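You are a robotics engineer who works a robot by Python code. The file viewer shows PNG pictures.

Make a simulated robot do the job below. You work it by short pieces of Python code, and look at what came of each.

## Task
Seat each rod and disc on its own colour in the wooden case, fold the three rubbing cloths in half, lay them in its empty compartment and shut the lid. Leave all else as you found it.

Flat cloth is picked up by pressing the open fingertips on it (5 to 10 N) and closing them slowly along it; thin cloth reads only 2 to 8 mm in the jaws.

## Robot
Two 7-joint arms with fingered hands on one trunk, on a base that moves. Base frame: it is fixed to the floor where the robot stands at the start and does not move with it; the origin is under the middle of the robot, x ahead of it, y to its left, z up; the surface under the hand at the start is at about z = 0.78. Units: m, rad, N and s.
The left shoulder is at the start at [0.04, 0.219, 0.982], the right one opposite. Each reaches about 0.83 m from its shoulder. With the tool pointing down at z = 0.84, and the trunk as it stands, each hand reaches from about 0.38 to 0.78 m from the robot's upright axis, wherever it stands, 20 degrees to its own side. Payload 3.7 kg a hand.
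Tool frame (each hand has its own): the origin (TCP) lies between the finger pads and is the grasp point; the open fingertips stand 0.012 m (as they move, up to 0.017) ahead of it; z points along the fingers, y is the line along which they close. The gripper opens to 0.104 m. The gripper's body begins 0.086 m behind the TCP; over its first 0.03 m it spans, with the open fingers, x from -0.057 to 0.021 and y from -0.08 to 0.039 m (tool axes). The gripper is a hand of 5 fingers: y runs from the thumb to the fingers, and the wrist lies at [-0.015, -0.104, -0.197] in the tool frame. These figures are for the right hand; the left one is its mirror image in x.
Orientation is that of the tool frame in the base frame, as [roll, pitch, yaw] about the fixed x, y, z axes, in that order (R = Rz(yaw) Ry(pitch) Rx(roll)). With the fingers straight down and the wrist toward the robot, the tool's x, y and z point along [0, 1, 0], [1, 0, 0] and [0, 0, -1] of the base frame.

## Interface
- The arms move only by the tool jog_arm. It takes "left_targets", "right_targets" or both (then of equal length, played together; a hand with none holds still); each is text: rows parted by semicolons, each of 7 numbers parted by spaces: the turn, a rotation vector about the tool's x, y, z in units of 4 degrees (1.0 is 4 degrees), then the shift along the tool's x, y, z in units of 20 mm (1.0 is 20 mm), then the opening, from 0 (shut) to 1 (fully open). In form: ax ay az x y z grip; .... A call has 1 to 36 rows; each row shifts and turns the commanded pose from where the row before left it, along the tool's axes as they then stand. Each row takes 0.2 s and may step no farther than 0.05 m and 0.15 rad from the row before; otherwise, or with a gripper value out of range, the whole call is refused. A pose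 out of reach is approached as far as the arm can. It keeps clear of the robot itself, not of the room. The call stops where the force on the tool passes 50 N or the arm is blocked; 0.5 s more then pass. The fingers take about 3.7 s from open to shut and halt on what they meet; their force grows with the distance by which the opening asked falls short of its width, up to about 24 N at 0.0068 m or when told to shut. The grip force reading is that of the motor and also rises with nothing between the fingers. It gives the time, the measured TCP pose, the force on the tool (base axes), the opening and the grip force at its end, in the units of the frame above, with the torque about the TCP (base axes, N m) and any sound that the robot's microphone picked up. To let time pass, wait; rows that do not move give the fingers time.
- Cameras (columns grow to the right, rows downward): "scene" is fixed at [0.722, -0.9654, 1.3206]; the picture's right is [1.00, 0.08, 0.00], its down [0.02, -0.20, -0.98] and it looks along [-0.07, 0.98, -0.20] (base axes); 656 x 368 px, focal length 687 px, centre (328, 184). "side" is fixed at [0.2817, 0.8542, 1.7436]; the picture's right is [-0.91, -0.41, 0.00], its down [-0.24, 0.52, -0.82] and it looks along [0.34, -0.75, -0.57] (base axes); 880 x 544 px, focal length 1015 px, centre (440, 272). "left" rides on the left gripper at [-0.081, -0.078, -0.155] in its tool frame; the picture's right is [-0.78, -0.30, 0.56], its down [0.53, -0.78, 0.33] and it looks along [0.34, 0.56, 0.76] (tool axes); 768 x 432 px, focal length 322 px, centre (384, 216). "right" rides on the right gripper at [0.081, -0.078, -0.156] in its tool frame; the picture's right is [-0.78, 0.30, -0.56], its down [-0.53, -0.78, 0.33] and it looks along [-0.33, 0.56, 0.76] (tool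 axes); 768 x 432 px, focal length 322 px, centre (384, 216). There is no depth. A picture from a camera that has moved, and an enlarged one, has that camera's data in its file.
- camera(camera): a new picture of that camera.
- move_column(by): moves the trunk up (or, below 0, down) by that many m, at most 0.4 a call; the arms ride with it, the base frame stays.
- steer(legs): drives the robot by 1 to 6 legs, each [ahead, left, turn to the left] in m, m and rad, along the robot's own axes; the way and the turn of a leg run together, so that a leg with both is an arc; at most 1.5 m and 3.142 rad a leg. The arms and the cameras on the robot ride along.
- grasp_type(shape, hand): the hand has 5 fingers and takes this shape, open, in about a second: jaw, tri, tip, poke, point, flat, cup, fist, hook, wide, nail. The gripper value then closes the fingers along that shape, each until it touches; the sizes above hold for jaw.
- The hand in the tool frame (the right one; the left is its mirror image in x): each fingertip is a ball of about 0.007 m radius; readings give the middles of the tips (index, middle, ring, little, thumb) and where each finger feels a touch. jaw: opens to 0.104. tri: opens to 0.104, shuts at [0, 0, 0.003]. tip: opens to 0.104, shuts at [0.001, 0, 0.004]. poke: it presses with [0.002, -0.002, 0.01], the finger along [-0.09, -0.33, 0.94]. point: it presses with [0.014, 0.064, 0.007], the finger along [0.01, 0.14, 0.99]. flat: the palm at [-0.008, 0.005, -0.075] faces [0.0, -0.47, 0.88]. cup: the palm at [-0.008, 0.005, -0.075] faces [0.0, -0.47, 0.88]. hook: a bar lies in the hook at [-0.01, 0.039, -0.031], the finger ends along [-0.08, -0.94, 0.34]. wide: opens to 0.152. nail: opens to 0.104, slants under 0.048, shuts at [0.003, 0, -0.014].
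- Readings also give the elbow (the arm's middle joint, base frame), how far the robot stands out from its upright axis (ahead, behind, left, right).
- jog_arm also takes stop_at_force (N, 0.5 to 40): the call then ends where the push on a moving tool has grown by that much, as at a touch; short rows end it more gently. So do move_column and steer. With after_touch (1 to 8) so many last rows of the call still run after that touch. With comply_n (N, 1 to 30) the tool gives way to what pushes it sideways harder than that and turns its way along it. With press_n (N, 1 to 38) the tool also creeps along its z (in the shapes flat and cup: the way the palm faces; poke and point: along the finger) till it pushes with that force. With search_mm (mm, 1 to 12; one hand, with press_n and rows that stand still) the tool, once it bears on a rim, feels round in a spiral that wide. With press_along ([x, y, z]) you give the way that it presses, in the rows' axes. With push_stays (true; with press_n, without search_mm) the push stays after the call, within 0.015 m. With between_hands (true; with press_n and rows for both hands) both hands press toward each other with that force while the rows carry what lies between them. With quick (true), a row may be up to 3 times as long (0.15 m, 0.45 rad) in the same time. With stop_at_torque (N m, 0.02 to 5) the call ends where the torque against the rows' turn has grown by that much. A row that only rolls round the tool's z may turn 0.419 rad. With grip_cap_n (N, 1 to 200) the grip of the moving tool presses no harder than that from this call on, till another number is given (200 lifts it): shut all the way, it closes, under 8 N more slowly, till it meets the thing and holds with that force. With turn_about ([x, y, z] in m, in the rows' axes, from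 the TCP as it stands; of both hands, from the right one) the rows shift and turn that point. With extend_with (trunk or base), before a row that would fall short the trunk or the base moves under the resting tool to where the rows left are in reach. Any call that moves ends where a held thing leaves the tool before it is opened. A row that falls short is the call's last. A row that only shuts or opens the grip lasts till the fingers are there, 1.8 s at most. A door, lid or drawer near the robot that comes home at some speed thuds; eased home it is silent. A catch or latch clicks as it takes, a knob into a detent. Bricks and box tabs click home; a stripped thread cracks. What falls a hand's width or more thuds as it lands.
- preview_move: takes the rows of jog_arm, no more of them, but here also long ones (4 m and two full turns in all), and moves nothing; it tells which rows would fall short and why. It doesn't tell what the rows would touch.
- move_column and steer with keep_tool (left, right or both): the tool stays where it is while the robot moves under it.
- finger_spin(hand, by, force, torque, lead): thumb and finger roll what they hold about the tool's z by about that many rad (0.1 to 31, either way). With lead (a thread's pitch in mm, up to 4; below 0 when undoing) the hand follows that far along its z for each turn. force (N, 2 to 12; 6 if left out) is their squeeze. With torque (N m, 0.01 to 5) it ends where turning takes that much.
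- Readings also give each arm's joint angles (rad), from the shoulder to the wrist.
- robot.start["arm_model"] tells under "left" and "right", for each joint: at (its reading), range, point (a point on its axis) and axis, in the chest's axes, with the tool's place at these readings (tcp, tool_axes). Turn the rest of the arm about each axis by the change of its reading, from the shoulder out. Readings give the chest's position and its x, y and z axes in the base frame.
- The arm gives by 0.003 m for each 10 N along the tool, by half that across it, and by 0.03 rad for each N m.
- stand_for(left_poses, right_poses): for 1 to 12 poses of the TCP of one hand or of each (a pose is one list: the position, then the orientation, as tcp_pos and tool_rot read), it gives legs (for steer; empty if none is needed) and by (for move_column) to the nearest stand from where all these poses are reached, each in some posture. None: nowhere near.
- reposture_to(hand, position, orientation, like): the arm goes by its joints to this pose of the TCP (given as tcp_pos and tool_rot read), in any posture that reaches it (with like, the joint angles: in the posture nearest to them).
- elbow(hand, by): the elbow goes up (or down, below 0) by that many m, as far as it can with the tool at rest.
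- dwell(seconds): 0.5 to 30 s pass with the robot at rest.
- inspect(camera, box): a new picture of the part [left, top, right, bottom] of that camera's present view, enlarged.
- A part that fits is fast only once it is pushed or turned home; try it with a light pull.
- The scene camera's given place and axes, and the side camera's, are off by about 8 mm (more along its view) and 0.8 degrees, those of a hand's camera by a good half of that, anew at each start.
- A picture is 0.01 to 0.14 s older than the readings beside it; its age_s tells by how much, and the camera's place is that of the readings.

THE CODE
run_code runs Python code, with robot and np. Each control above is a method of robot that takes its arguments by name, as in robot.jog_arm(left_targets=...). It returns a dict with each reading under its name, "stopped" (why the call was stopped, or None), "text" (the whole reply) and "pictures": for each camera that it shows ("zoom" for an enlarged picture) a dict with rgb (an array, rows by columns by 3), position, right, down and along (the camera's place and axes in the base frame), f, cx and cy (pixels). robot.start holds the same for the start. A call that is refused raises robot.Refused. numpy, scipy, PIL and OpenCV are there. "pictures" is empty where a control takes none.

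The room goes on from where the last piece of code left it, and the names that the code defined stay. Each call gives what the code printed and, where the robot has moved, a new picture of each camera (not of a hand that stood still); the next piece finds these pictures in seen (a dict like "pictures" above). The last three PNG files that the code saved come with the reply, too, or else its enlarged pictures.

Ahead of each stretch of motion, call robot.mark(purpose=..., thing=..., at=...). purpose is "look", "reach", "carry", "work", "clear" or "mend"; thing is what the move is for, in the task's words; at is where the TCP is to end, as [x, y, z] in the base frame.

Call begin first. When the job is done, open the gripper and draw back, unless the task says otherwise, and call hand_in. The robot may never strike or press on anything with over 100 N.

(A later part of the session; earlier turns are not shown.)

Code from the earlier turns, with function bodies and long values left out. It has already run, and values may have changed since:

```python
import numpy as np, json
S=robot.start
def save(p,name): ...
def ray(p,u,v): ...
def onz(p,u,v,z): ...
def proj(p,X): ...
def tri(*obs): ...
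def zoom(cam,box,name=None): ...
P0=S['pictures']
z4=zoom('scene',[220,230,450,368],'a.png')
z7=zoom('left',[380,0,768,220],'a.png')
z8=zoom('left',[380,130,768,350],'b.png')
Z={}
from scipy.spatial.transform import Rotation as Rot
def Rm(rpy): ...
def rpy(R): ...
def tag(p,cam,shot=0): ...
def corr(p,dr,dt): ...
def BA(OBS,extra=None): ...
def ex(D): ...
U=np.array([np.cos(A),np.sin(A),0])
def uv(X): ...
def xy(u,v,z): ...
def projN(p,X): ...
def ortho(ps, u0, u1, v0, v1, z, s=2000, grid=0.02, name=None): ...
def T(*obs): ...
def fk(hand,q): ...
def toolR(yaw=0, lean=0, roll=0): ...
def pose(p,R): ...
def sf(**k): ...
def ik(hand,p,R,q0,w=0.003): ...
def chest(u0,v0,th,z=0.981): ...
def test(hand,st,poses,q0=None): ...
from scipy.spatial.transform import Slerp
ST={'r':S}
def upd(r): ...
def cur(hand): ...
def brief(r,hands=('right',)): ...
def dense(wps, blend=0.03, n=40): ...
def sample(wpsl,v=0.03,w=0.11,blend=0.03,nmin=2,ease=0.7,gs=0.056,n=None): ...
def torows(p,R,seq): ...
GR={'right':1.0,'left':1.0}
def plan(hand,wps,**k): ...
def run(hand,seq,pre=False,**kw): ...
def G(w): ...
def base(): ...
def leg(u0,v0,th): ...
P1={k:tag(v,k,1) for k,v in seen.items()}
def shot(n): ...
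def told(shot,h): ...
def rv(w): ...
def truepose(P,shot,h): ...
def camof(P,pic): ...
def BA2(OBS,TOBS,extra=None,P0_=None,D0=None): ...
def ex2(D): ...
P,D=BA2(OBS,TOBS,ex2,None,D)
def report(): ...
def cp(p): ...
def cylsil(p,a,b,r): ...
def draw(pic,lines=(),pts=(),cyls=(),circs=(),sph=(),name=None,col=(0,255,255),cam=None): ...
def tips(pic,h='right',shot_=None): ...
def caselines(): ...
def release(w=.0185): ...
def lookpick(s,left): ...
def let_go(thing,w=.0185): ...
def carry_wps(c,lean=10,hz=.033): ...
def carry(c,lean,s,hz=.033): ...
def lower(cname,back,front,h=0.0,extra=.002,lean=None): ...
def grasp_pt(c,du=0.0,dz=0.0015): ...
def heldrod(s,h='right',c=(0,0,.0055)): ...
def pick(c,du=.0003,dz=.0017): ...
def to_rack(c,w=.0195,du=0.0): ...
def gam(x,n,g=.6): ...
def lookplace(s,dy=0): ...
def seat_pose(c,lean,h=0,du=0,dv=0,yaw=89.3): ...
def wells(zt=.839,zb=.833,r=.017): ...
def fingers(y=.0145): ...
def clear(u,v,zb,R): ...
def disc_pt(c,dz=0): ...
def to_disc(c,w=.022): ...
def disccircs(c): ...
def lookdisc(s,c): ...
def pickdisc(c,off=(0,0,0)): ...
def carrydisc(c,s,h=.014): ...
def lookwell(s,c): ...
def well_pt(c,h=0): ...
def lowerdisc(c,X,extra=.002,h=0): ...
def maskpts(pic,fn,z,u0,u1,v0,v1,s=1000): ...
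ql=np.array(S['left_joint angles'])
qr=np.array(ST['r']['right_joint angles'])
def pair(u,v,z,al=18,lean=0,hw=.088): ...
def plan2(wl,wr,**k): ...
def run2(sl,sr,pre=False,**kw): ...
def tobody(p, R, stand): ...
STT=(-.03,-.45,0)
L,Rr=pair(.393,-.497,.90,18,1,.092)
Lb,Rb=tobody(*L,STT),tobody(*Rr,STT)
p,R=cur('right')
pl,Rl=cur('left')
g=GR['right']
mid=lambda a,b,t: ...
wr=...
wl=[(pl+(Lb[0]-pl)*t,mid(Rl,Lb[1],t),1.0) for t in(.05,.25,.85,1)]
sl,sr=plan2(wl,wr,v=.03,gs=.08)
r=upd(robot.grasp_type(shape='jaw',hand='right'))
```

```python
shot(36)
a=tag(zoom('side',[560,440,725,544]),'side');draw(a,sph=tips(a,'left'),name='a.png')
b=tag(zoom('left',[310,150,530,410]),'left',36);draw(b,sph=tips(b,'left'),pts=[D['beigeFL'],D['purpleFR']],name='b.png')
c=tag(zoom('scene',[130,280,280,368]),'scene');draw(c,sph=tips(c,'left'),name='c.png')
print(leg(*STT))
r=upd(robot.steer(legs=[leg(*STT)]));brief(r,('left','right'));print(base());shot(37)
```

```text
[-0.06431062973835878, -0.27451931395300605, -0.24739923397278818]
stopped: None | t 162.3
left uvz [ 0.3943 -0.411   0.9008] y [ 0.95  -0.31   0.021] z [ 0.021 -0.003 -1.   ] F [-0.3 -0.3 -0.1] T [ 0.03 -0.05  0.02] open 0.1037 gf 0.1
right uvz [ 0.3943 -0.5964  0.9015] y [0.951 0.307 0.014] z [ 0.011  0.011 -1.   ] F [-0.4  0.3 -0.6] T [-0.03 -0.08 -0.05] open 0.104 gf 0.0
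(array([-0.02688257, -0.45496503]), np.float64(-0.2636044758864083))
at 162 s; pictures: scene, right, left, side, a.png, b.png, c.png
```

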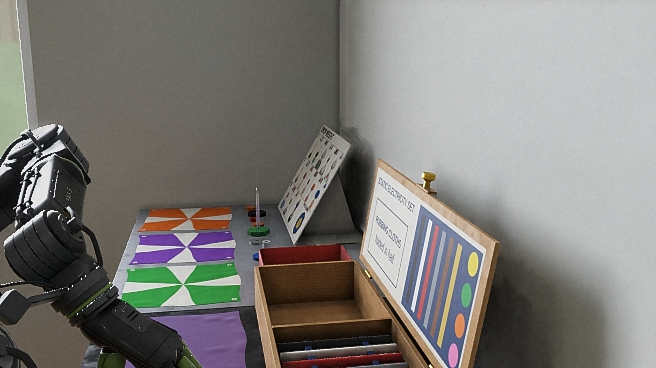

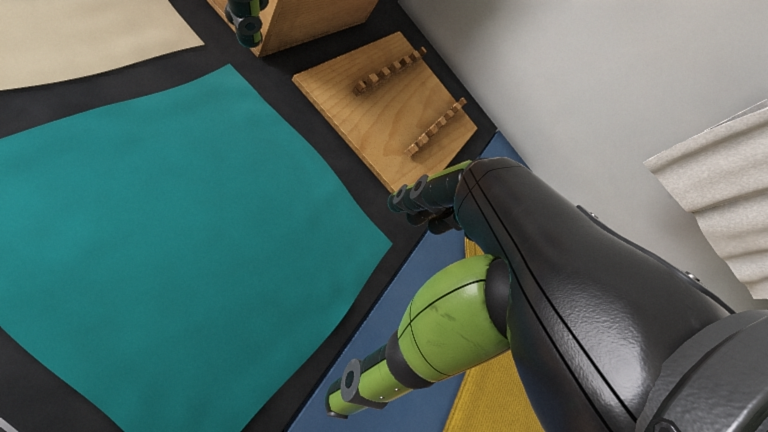

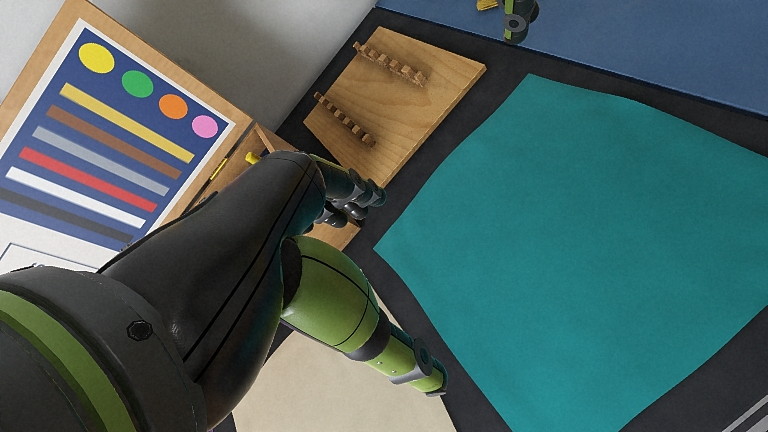

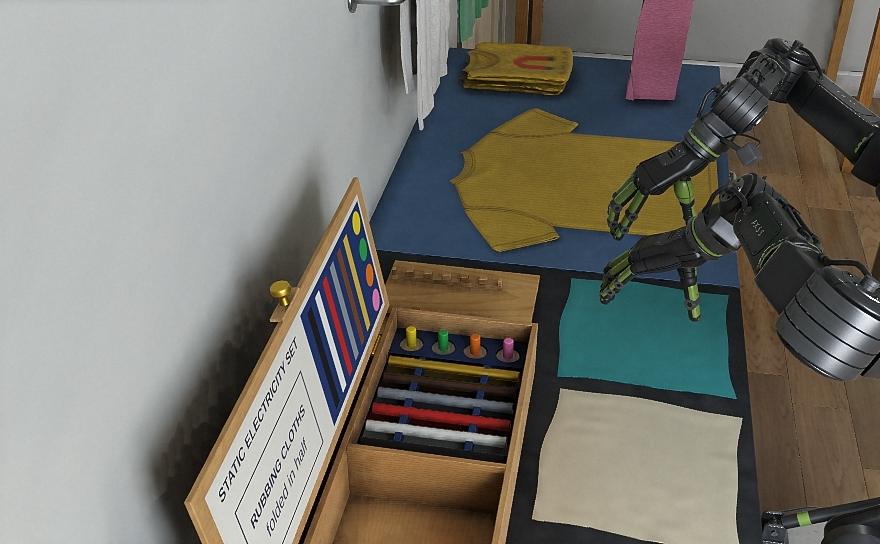

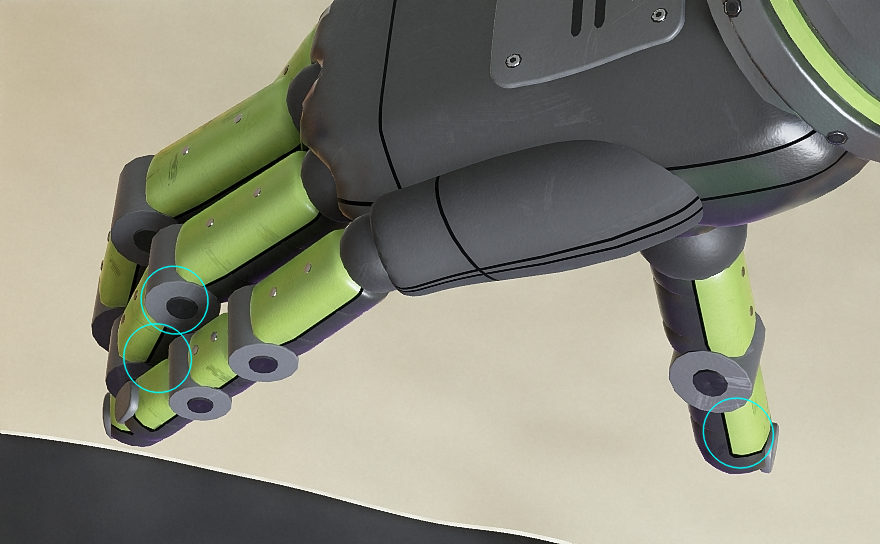

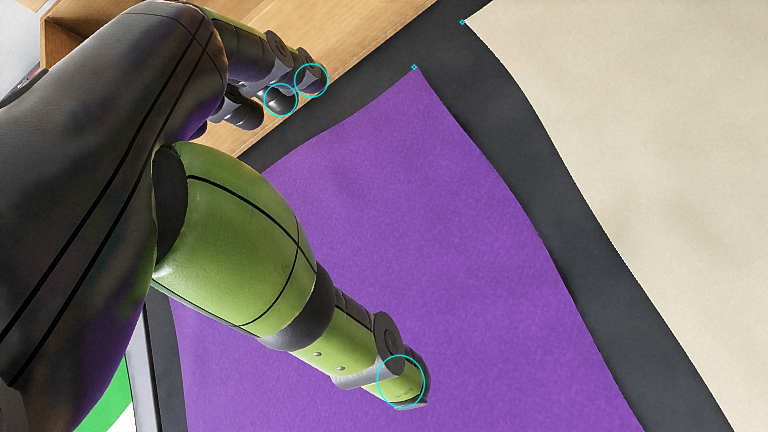

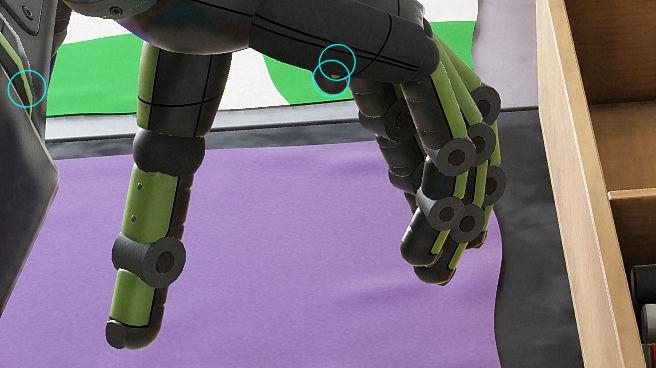

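```python
P37={k:tag(v,k,37) for k,v in seen.items()}
a=tag(zoom('side',[520,265,770,415]),'side');b=tag(zoom('side',[510,380,770,544]),'side')
ortho([cp(P37['side']),cp(a),cp(b)],0.22,0.56,-0.66,-0.06,0.778,s=1600,grid=.02,name='a.png')
ortho([cp(P37['left'])],0.22,0.56,-0.66,-0.32,0.778,s=1600,grid=.02,name='b.png')
ortho([cp(P37['right'])],0.22,0.56,-0.66,-0.32,0.778,s=1600,grid=.02,name='c.png')
```

```text
at 162 s; pictures: a.png, b.png, c.png
```

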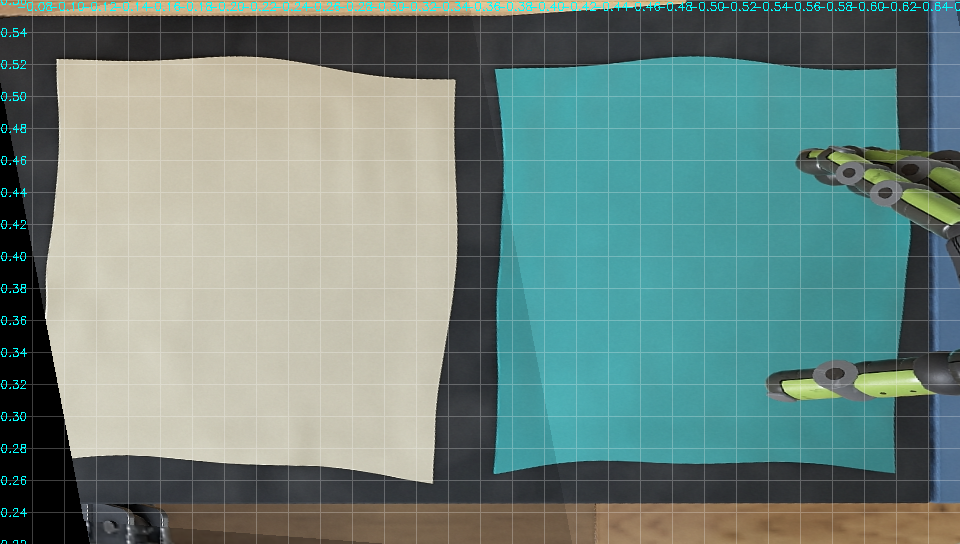

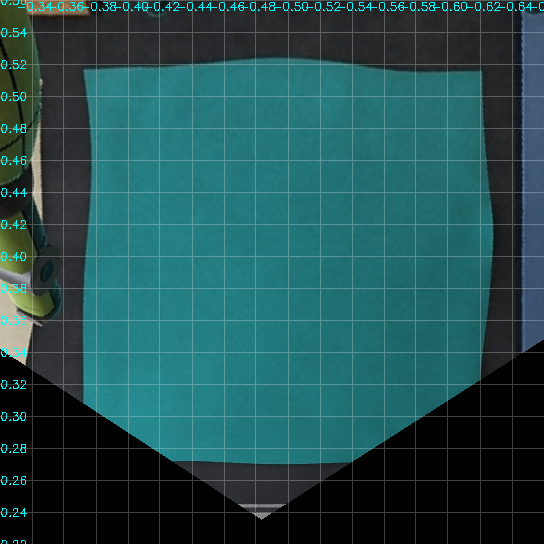

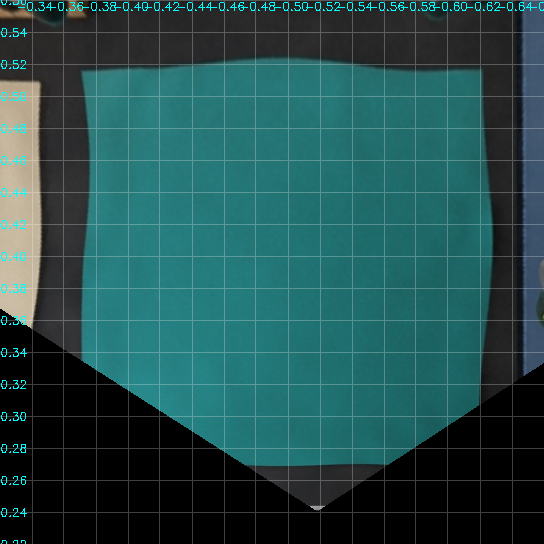

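```python
def down(uL,uR,vc,hw=.088,al=18,w=.046,z=.794):
    Lp,Rq=pair(0,vc,z,al,1,hw);pl=Lp[0]+U*uL;pr=Rq[0]+U*uR
    sl,sr=plan2([(pl+[0,0,.025],Lp[1],G(w+.006)),(pl,Lp[1],G(w))],[(pr+[0,0,.025],Rq[1],G(w+.006)),(pr,Rq[1],G(w))],v=.022)
    return sl,sr
robot.mark(purpose='reach',thing='teal rubbing cloth',at=xy(.393,-.585,.79).tolist())
sl,sr=down(.393,.393,-.497);run2(sl,sr,pre=True)
r=run2(sl,sr,grip_cap_n=200);shot(38);print(r['left_fingertips'],r['right_fingertips'])
a=tag(zoom('side',[540,250,760,420],'a.png'),'side')
```

```text
10 rows; every row is in reach
left fingertips at the last pose, as now bent (base frame): [[0.537, -0.312, 0.792], [0.539, -0.296, 0.791], [0.542, -0.279, 0.795], [0.539, -0.264, 0.814], [0.421, -0.298, 0.791]]
right fingertips at the last pose, as now bent (base frame): [[0.568, -0.437, 0.792], [0.578, -0.451, 0.791], [0.587, -0.464, 0.795], [0.593, -0.479, 0.814], [0.471, -0.504, 0.791]]
stopped: None | t 164.8
left uvz [ 0.3929 -0.4081  0.7938] y [ 0.95  -0.312  0.021] z [ 0.02  -0.005 -1.   ] F [-0.1  0.1  0.1] T [-0.02 -0.    0.  ] open 0.0437 gf 0.1
right uvz [ 0.3925 -0.5849  0.7936] y [0.951 0.308 0.018] z [ 0.017  0.004 -1.   ] F [-0.6  0.1 -0.6] T [ 0.   -0.11 -0.03] open 0.0401 gf 0.1
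   left joints allow a turn about the tool's z of: [4.014, -2.443]
   right joints allow a turn about the tool's z of: [1.92, -3.84]
[[-0.0064, 0.0271, 0.0035], [0.0108, 0.0289, 0.0023], [0.0266, 0.0311, 0.0], [0.0425, 0.0334, -0.0118], [0.0003, -0.0273, 0.0021]] [[0.005, 0.0262, 0.0044], [-0.0106, 0.0276, 0.004], [-0.0277, 0.0309, -0.0004], [-0.0419, 0.0329, -0.0117], [-0.0003, -0.0239, 0.0029]]
at 165 s; pictures: scene, right, left, side, a.png
```

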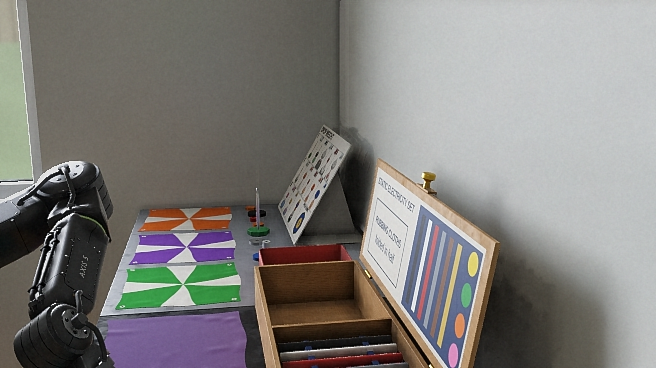

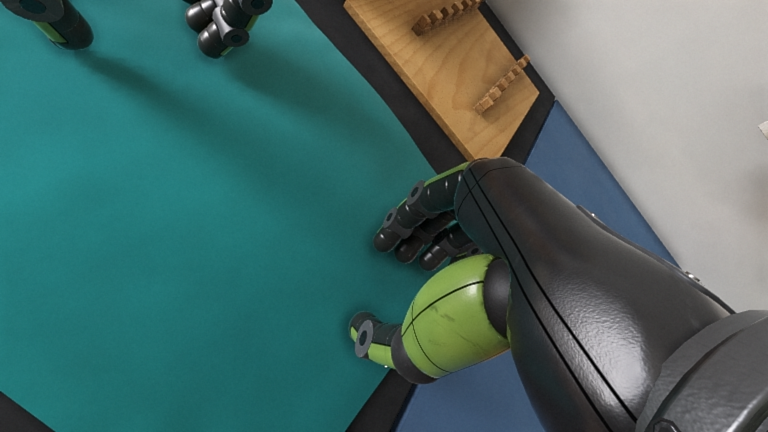

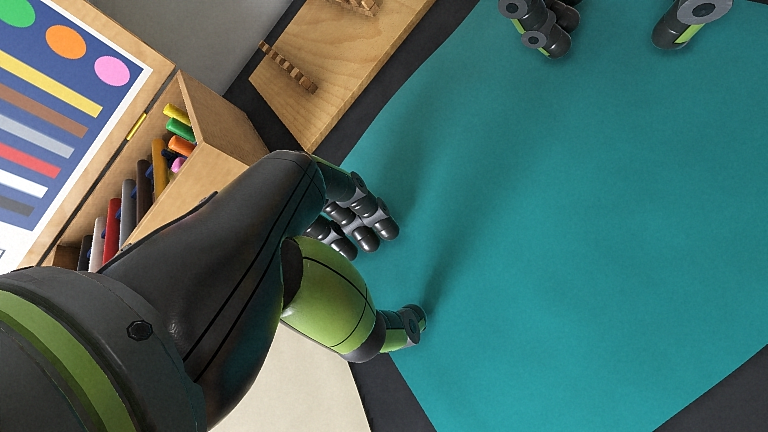

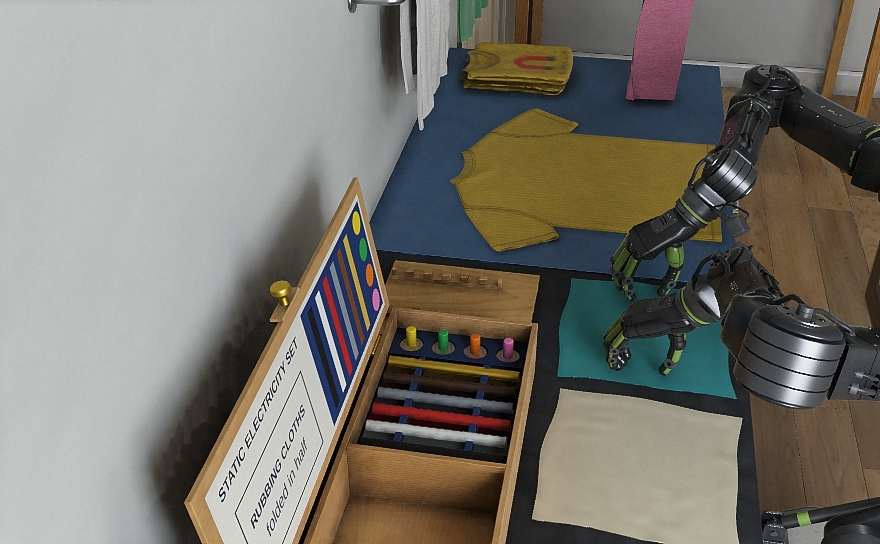

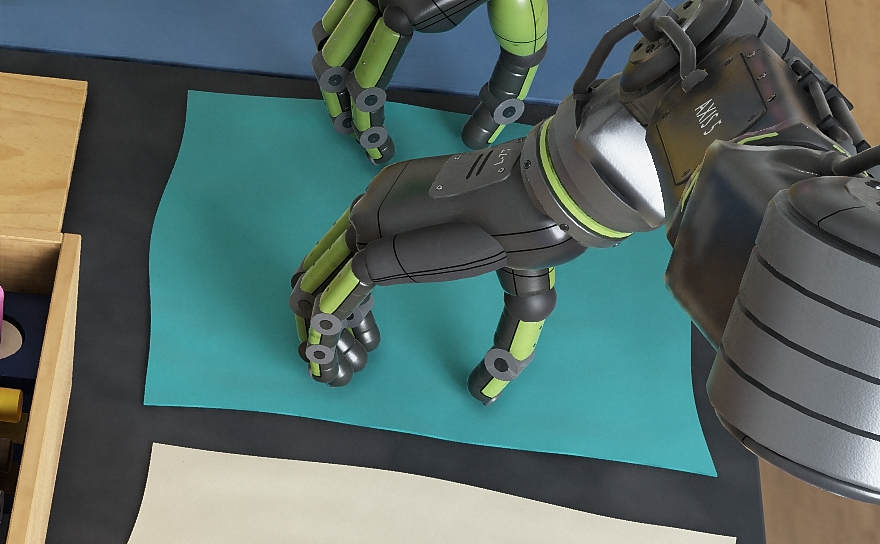

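```python
def pinch(thing,n=13,still=5,f=7):
    (pl,Rl),(pr,Rr)=cur('left'),cur('right');g=GR['left']
    robot.mark(purpose='work',thing=thing,at=(pr-[0,0,.005]).tolist())
    gs=[g]*still+[g*(1-i/n) for i in range(1,n+1)]+[0,0]
    r=run2([(pl,Rl,x) for x in gs],[(pr,Rr,x) for x in gs],press_n=f)
    print(r['left_fingertips'],r['right_fingertips']);return r
r=pinch('teal rubbing cloth');shot(39)
a=tag(zoom('side',[540,250,760,420],'a.png'),'side')
```

```text
stopped: stopped in row 7 (left hand): the held thing left the tool; the commanded pose is now the measured one | t 167.2
left uvz [ 0.3964 -0.4094  0.791 ] y [ 0.95  -0.31   0.025] z [ 0.023 -0.008 -1.   ] F [ 2.5 -1.2  4.6] T [0.01 0.06 0.01] open 0.0385 gf 0.1
right uvz [ 0.3926 -0.5842  0.7905] y [0.951 0.31  0.009] z [ 0.008  0.003 -1.   ] F [-0.4  0.4 -0.1] T [-0.06 -0.06 -0.05] open 0.0338 gf 6.7
   left joints allow a turn about the tool's z of: [0.698, -2.443]
   right joints allow a turn about the tool's z of: [1.92, -3.84]
   stopped in row 7 (left hand): the held thing left the tool; the commanded pose is now the measured one
[[-0.0066, 0.0312, 0.0035], [0.011, 0.027, 0.0038], [0.0267, 0.0268, 0.0003], [0.0426, 0.0288, -0.0124], [-0.0012, -0.0231, 0.0017]] [[0.0055, 0.0208, 0.0031], [-0.0111, 0.0238, 0.0028], [-0.0276, 0.0217, 0.0003], [-0.0435, 0.022, -0.0119], [0.0008, -0.0176, 0.0008]]
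at 167 s; pictures: scene, right, left, side, a.png
```

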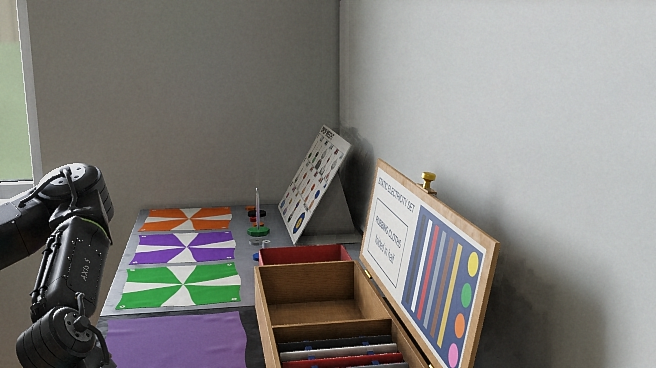

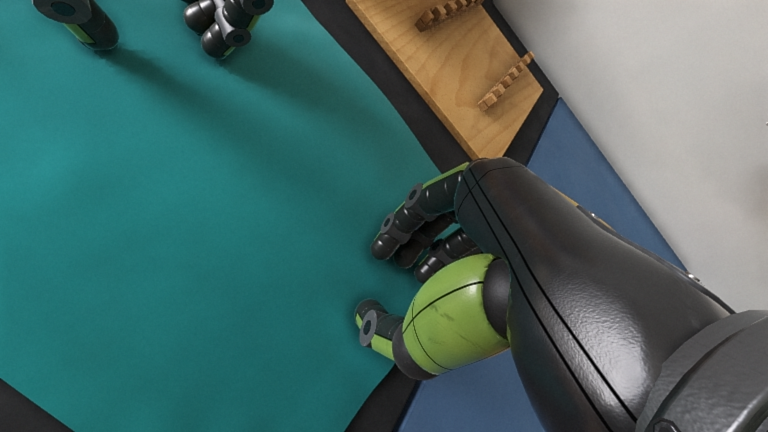

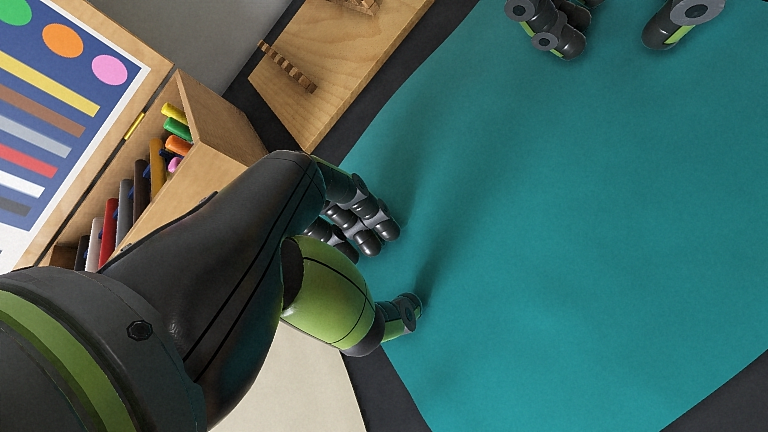

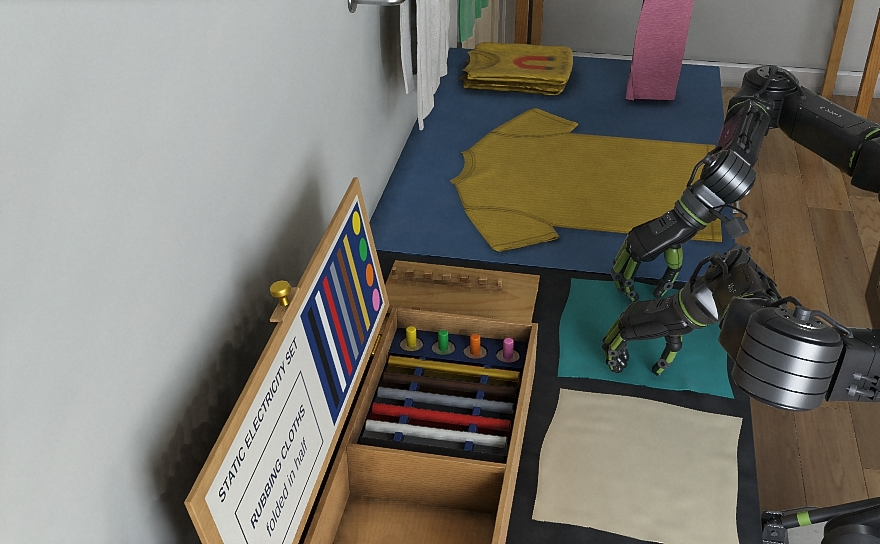

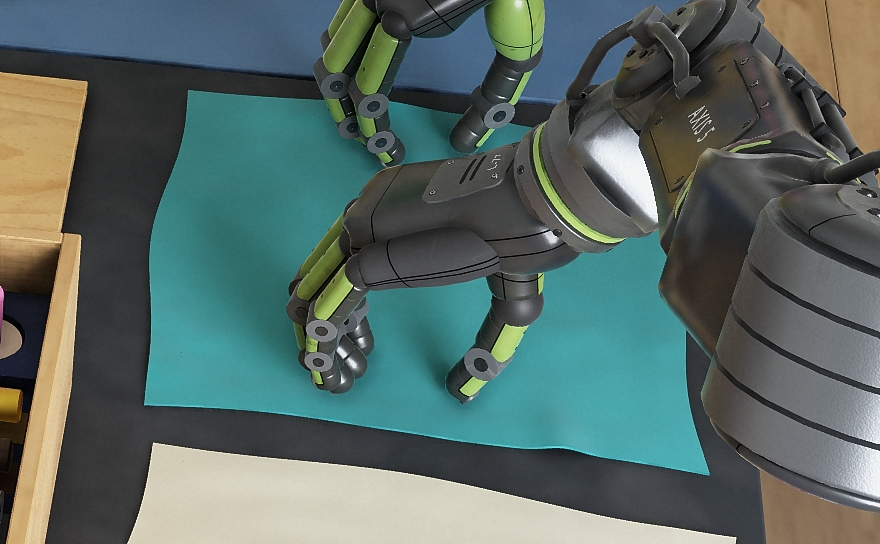

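```python
(pl,Rl),(pr,Rr)=cur('left'),cur('right')
gl=G(.037);gr=G(.034);n=9
sl=[(pl,Rl,gl)]*3+[(pl,Rl,gl*(1-i/n)) for i in range(1,n+1)]+[(pl,Rl,0)]*2
sr=[(pr,Rr,gr)]*3+[(pr,Rr,gr*(1-i/n)) for i in range(1,n+1)]+[(pr,Rr,0)]*2
r=run2(sl,sr,press_n=6);print(r['left_fingertips'],r['right_fingertips']);shot(40)
a=tag(zoom('side',[540,250,760,420],'a.png'),'side')
```

```text
stopped: stopped in row 5 (right hand): the held thing left the tool; the commanded pose is now the measured one | t 169.3
left uvz [ 0.3933 -0.4085  0.7902] y [ 0.95  -0.312  0.018] z [ 0.017 -0.004 -1.   ] F [ 0.8 -0.3  1. ] T [ 0.01 -0.05  0.02] open 0.0215 gf 7.5
right uvz [ 0.3926 -0.5837  0.7904] y [0.951 0.309 0.015] z [ 0.014  0.003 -1.   ] F [-1.1 -0.3  6.3] T [-0.05 -0.07 -0.05] open 0.0246 gf 0.1
   left joints allow a turn about the tool's z of: [0.698, -2.443]
   right joints allow a turn about the tool's z of: [1.92, -3.84]
   stopped in row 5 (right hand): the held thing left the tool; the commanded pose is now the measured one
[[-0.0057, 0.0156, 0.0025], [0.0117, 0.0169, 0.0025], [0.0277, 0.0151, -0.0006], [0.0424, 0.0154, -0.0116], [-0.0011, -0.0109, -0.0005]] [[0.0057, 0.0194, 0.0037], [-0.0112, 0.0189, 0.0039], [-0.0276, 0.0217, 0.0003], [-0.0429, 0.0227, -0.0116], [0.0001, -0.0172, 0.0025]]
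at 170 s; pictures: scene, right, left, side, a.png
```

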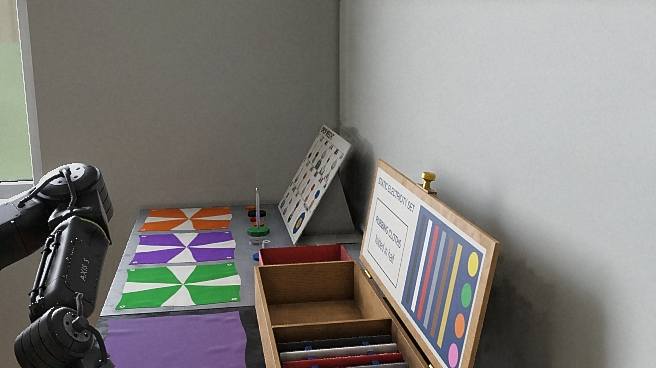

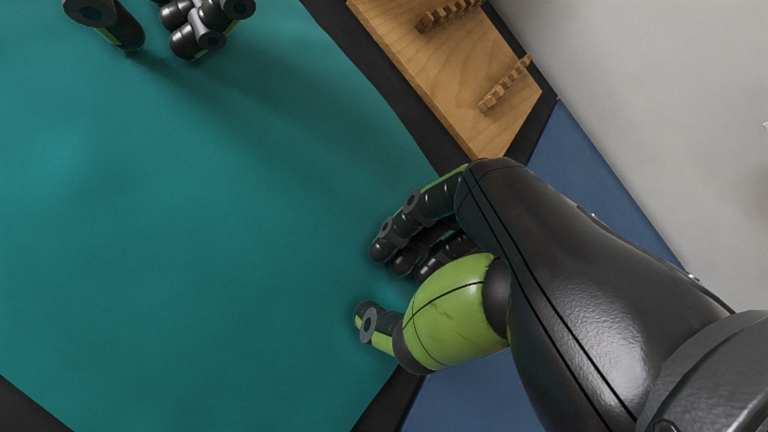

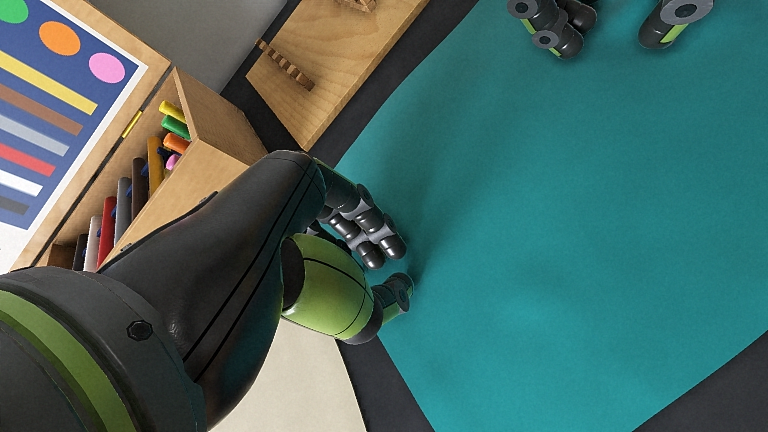

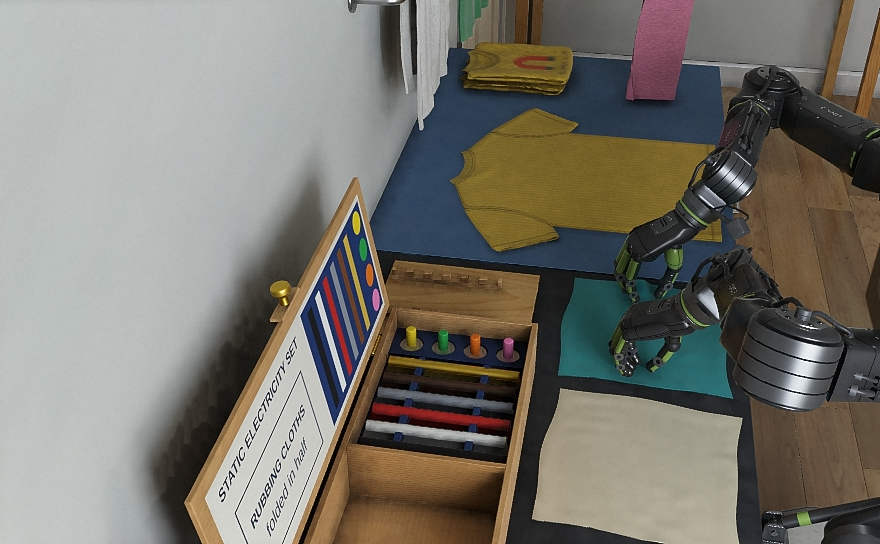

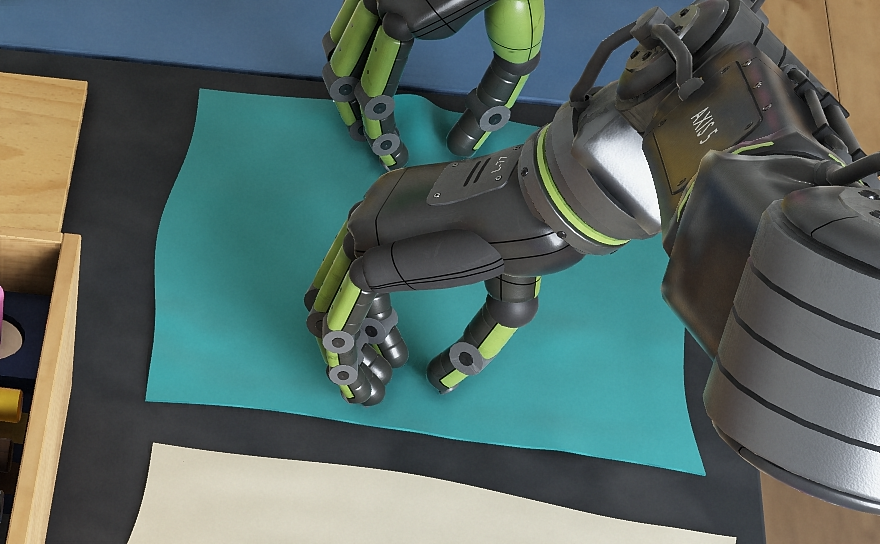

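```python
pl,Rl=cur('left');Rl=toolR(-18,1.5)
robot.mark(purpose='mend',thing='teal rubbing cloth',at=xy(.394,-.409,.791).tolist())
p1=xy(.394,-.409,.7945);p2=xy(.394,-.409,.7915)
r=run('left',[(p1,Rl,G(.026)),(p1,Rl,G(.048)),(p2,Rl,G(.048))]);print(r['left_fingertips'])
(pl,Rl),(pr,Rr)=cur('left'),cur('right');gr=G(.0246)
r=run2([(pl,Rl,G(.048))]*4,[(pr,Rr,gr)]*4,press_n=9);print(r['left_fingertips'],r['right_fingertips'])
a=tag(zoom('side',[540,250,760,420],'a.png'),'side')
```

```text
stopped: None | t 171.1
left uvz [ 0.3941 -0.4089  0.7921] y [ 0.95  -0.312  0.025] z [ 0.024 -0.006 -1.   ] F [-0.1 -0.1  2.1] T [0.04 0.06 0.01] open 0.0469 gf 0.1
   left joints allow a turn about the tool's z of: [0.698, -2.443]
[[-0.0057, 0.0301, 0.004], [0.0112, 0.0304, 0.0042], [0.0272, 0.0323, -0.0009], [0.0425, 0.0345, -0.0122], [0.0003, -0.0319, 0.0031]]
stopped: stopped in row 3 (right hand): the held thing left the tool; the commanded pose is now the measured one | t 172.5
left uvz [ 0.3936 -0.4098  0.7917] y [ 0.95  -0.312  0.02 ] z [ 0.019 -0.004 -1.   ] F [-0.3  0.1  2.6] T [0.08 0.02 0.03] open 0.0473 gf 0.1
right uvz [ 0.394  -0.5832  0.791 ] y [0.95  0.311 0.02 ] z [ 0.019  0.004 -1.   ] F [0.5 0.2 6.2] T [-0.01 -0.03 -0.03] open 0.0236 gf 0.0
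   left joints allow a turn about the tool's z of: [0.698, -2.443]
   right joints allow a turn about the tool's z of: [1.92, -3.84]
   stopped in row 3 (right hand): the held thing left the tool; the commanded pose is now the measured one
[[-0.0057, 0.0301, 0.004], [0.0112, 0.0304, 0.0042], [0.0272, 0.0323, -0.0009], [0.0425, 0.0345, -0.0122], [0.0006, -0.0315, 0.0028]] [[0.0059, 0.0203, 0.0045], [-0.0114, 0.0193, 0.0043], [-0.0279, 0.0203, 0.0005], [-0.0425, 0.0215, -0.0121], [-0.0006, -0.0176, 0.002]]
at 173 s; pictures: scene, left, side, a.png
```

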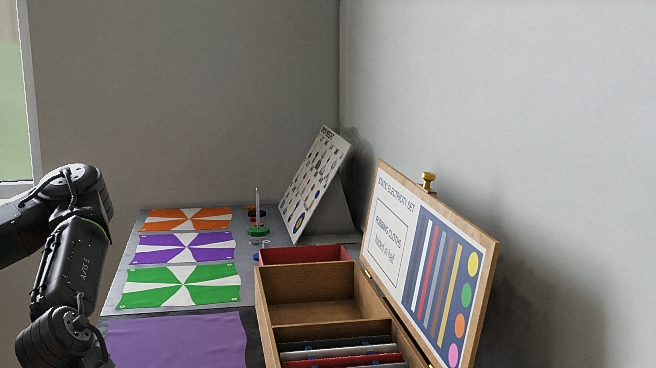

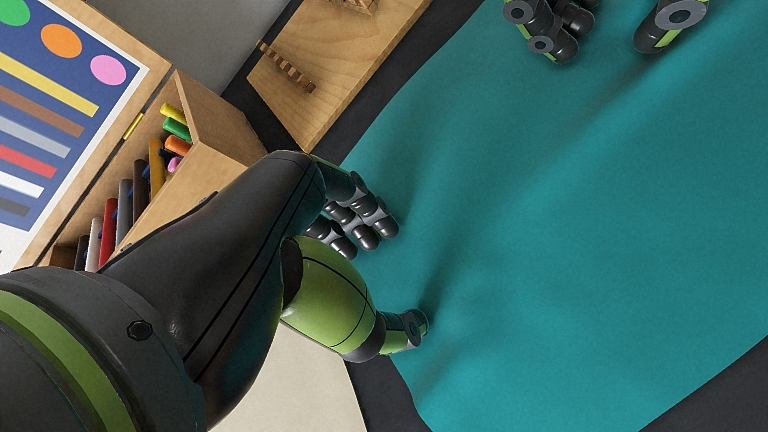

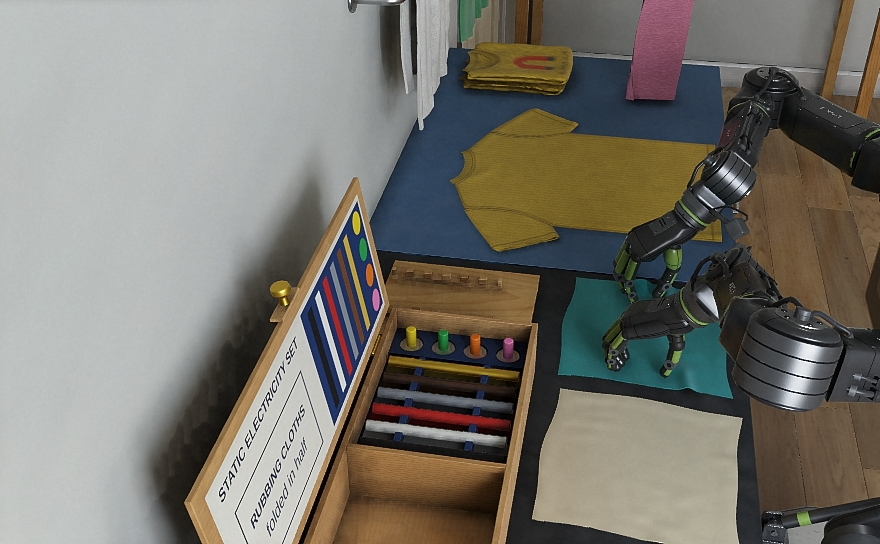

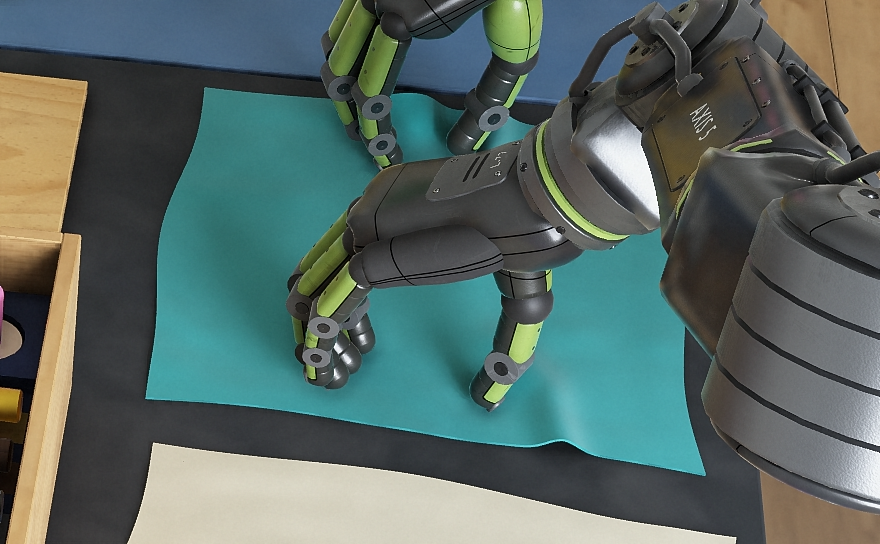

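```python
pl,Rl=cur('left')
robot.mark(purpose='work',thing='teal rubbing cloth',at=xy(.394,-.409,.790).tolist())
r=run('left',[(pl-[0,0,.0015],Rl,G(.048)),(pl-[0,0,.003],Rl,G(.048))]);brief(r,('right',));print(r['left_fingertips'],r['right_fingertips'])
```

```text
stopped: None | t 173.5
left uvz [ 0.3945 -0.4097  0.7912] y [ 0.95  -0.312  0.018] z [ 0.017 -0.005 -1.   ] F [-0.2  0.3  8.9] T [0.11 0.25 0.  ] open 0.0483 gf 0.1
   left joints allow a turn about the tool's z of: [0.698, -2.443]
stopped: None | t 173.5
right uvz [ 0.3951 -0.5827  0.7914] y [0.95  0.311 0.02 ] z [ 0.019  0.006 -1.   ] F [3.3 2.  6.8] T [-0.06  0.04 -0.06] open 0.0249 gf 0.0
   left joints allow a turn about the tool's z of: [0.698, -2.443]
[[-0.0057, 0.0301, 0.004], [0.0112, 0.0304, 0.0042], [0.0272, 0.0323, -0.0009], [0.0425, 0.0345, -0.0122], [-0.0003, -0.0321, 0.0028]] [[0.0059, 0.0202, 0.0047], [-0.0112, 0.0204, 0.0047], [-0.0279, 0.0203, 0.0005], [-0.0425, 0.0215, -0.0121], [0.0002, -0.0198, 0.0024]]
at 173 s; pictures: scene, side
```

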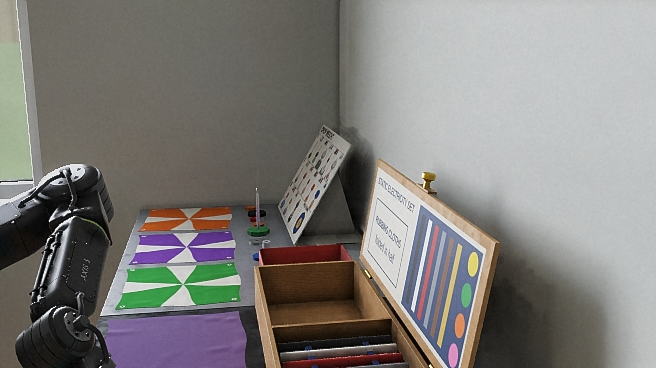

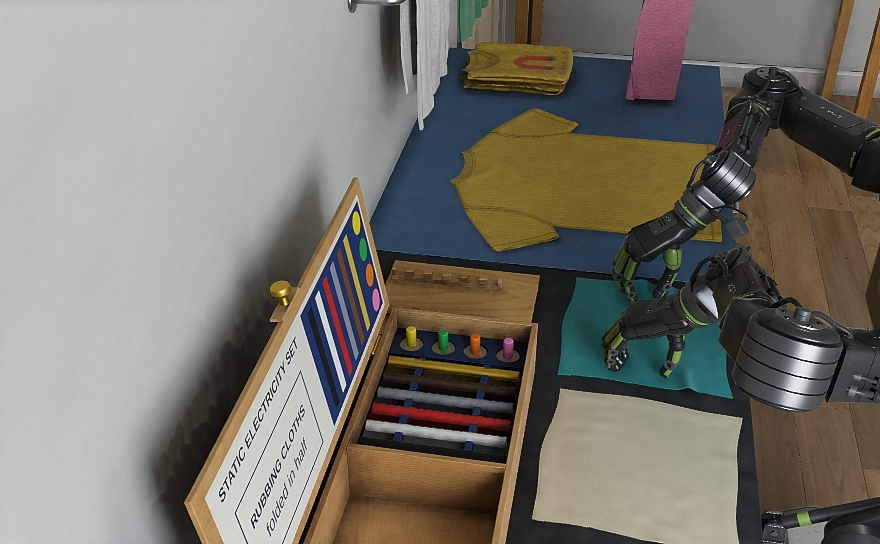

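```python
(pl,Rl),(pr,Rr)=cur('left'),cur('right')
tilt=lambda R,d:R@rv([-np.radians(d),0,0])
r=run2([(pl-[0,0,.0005],tilt(Rl,-2.2),G(.048))],[(pr-[0,0,.001],tilt(Rr,-1.5),G(.0246))]);print(r['left_fingertips'],r['right_fingertips'])
```

```text
stopped: None | t 174.1
left uvz [ 0.395  -0.4097  0.7908] y [ 0.95  -0.312 -0.007] z [-0.007  0.    -1.   ] F [ 0.  -0.4  6.4] T [-0.04 -0.2  -0.01] open 0.0486 gf 0.1
right uvz [ 0.3957 -0.5825  0.791 ] y [ 0.951  0.309 -0.   ] z [ 0.    -0.002 -1.   ] F [3.7 2.4 6.4] T [-0.06 -0.05 -0.04] open 0.025 gf 0.2
   left joints allow a turn about the tool's z of: [4.014, -1.92]
   right joints allow a turn about the tool's z of: [1.92, -3.84]
[[-0.0057, 0.0301, 0.004], [0.0112, 0.0304, 0.0042], [0.0272, 0.0323, -0.0009], [0.0425, 0.0345, -0.0122], [-0.0003, -0.0321, 0.0028]] [[0.0063, 0.0195, 0.0047], [-0.011, 0.02, 0.0043], [-0.0279, 0.0203, 0.0005], [-0.0425, 0.0215, -0.0121], [0.0003, -0.0206, 0.0037]]
at 174 s; pictures: scene, side
```

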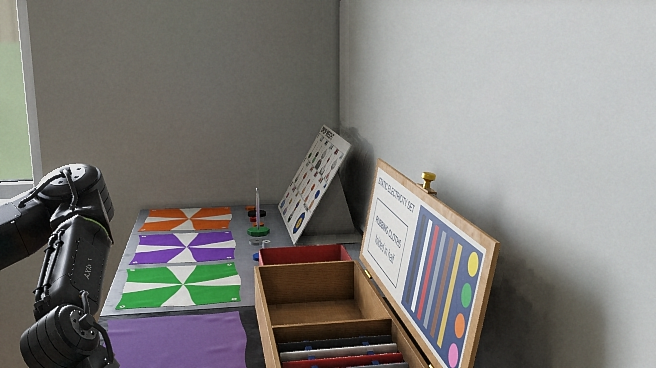

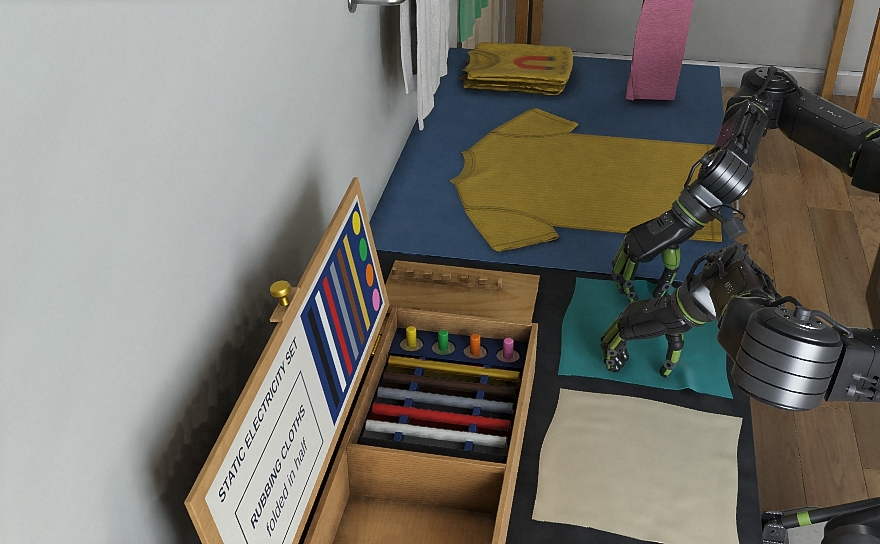

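```python
(pl,Rl),(pr,Rr)=cur('left'),cur('right')
r=run2([(pl-[0,0,.0017],tilt(Rl,1.1),G(.048))],[(pr-[0,0,.0015],Rr,G(.0246))])
(pl,Rl),(pr,Rr)=cur('left'),cur('right')
if 7<r['left_ft_force'][2]<16:
    r=run2([(pl,Rl,0)]*2,[(pr,Rr,0)]*2);print(r['left_fingertips'],r['right_fingertips'])
shot(41);a=tag(zoom('side',[540,250,760,420],'a.png'),'side')
```

```text
stopped: None | t 175.0
left uvz [ 0.3948 -0.4097  0.7909] y [ 0.95  -0.312  0.007] z [ 0.006 -0.002 -1.   ] F [ 0.   0.2 10.5] T [0.09 0.04 0.01] open 0.0485 gf 0.1
right uvz [ 0.3953 -0.5826  0.7909] y [ 0.951  0.309 -0.002] z [-0.001 -0.003 -1.   ] F [4.7 1.9 9.7] T [-0.01 -0.09 -0.04] open 0.0259 gf 0.1
   left joints allow a turn about the tool's z of: [4.014, -2.443]
   right joints allow a turn about the tool's z of: [1.92, -3.84]
stopped: stopped in row 1 (right hand): the held thing left the tool; the commanded pose is now the measured one | t 177.2
left uvz [ 0.3951 -0.4101  0.7903] y [ 0.951 -0.309  0.013] z [ 0.011 -0.006 -1.   ] F [-0.8  1.2  5.3] T [ 0.04 -0.02  0.03] open 0.0147 gf 0.0
right uvz [ 0.3951 -0.5824  0.791 ] y [0.95  0.312 0.002] z [ 0.002 -0.    -1.   ] F [0.3 0.9 0.7] T [-0.06 -0.1  -0.07] open 0.0 gf 23.8
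   left_touch: [-, -, -, -, [-0.0046, -0.0138, 0.012]]
   left joints allow a turn about the tool's z of: [4.014, -2.443]
   right joints allow a turn about the tool's z of: [1.92, -3.84]
   stopped in row 1 (right hand): the held thing left the tool; the commanded pose is now the measured one
[[-0.0064, 0.0062, 0.0033], [0.0107, 0.0244, 0.003], [0.0266, 0.0092, 0.0009], [0.043, 0.0097, -0.012], [-0.0007, -0.0113, 0.0021]] [[0.0064, 0.0086, 0.0038], [-0.0112, 0.0071, 0.0037], [-0.0277, 0.0008, 0.0001], [-0.0411, 0.0034, -0.012], [0.0002, 0.0002, 0.0029]]
at 177 s; pictures: scene, right, left, side, a.png
```

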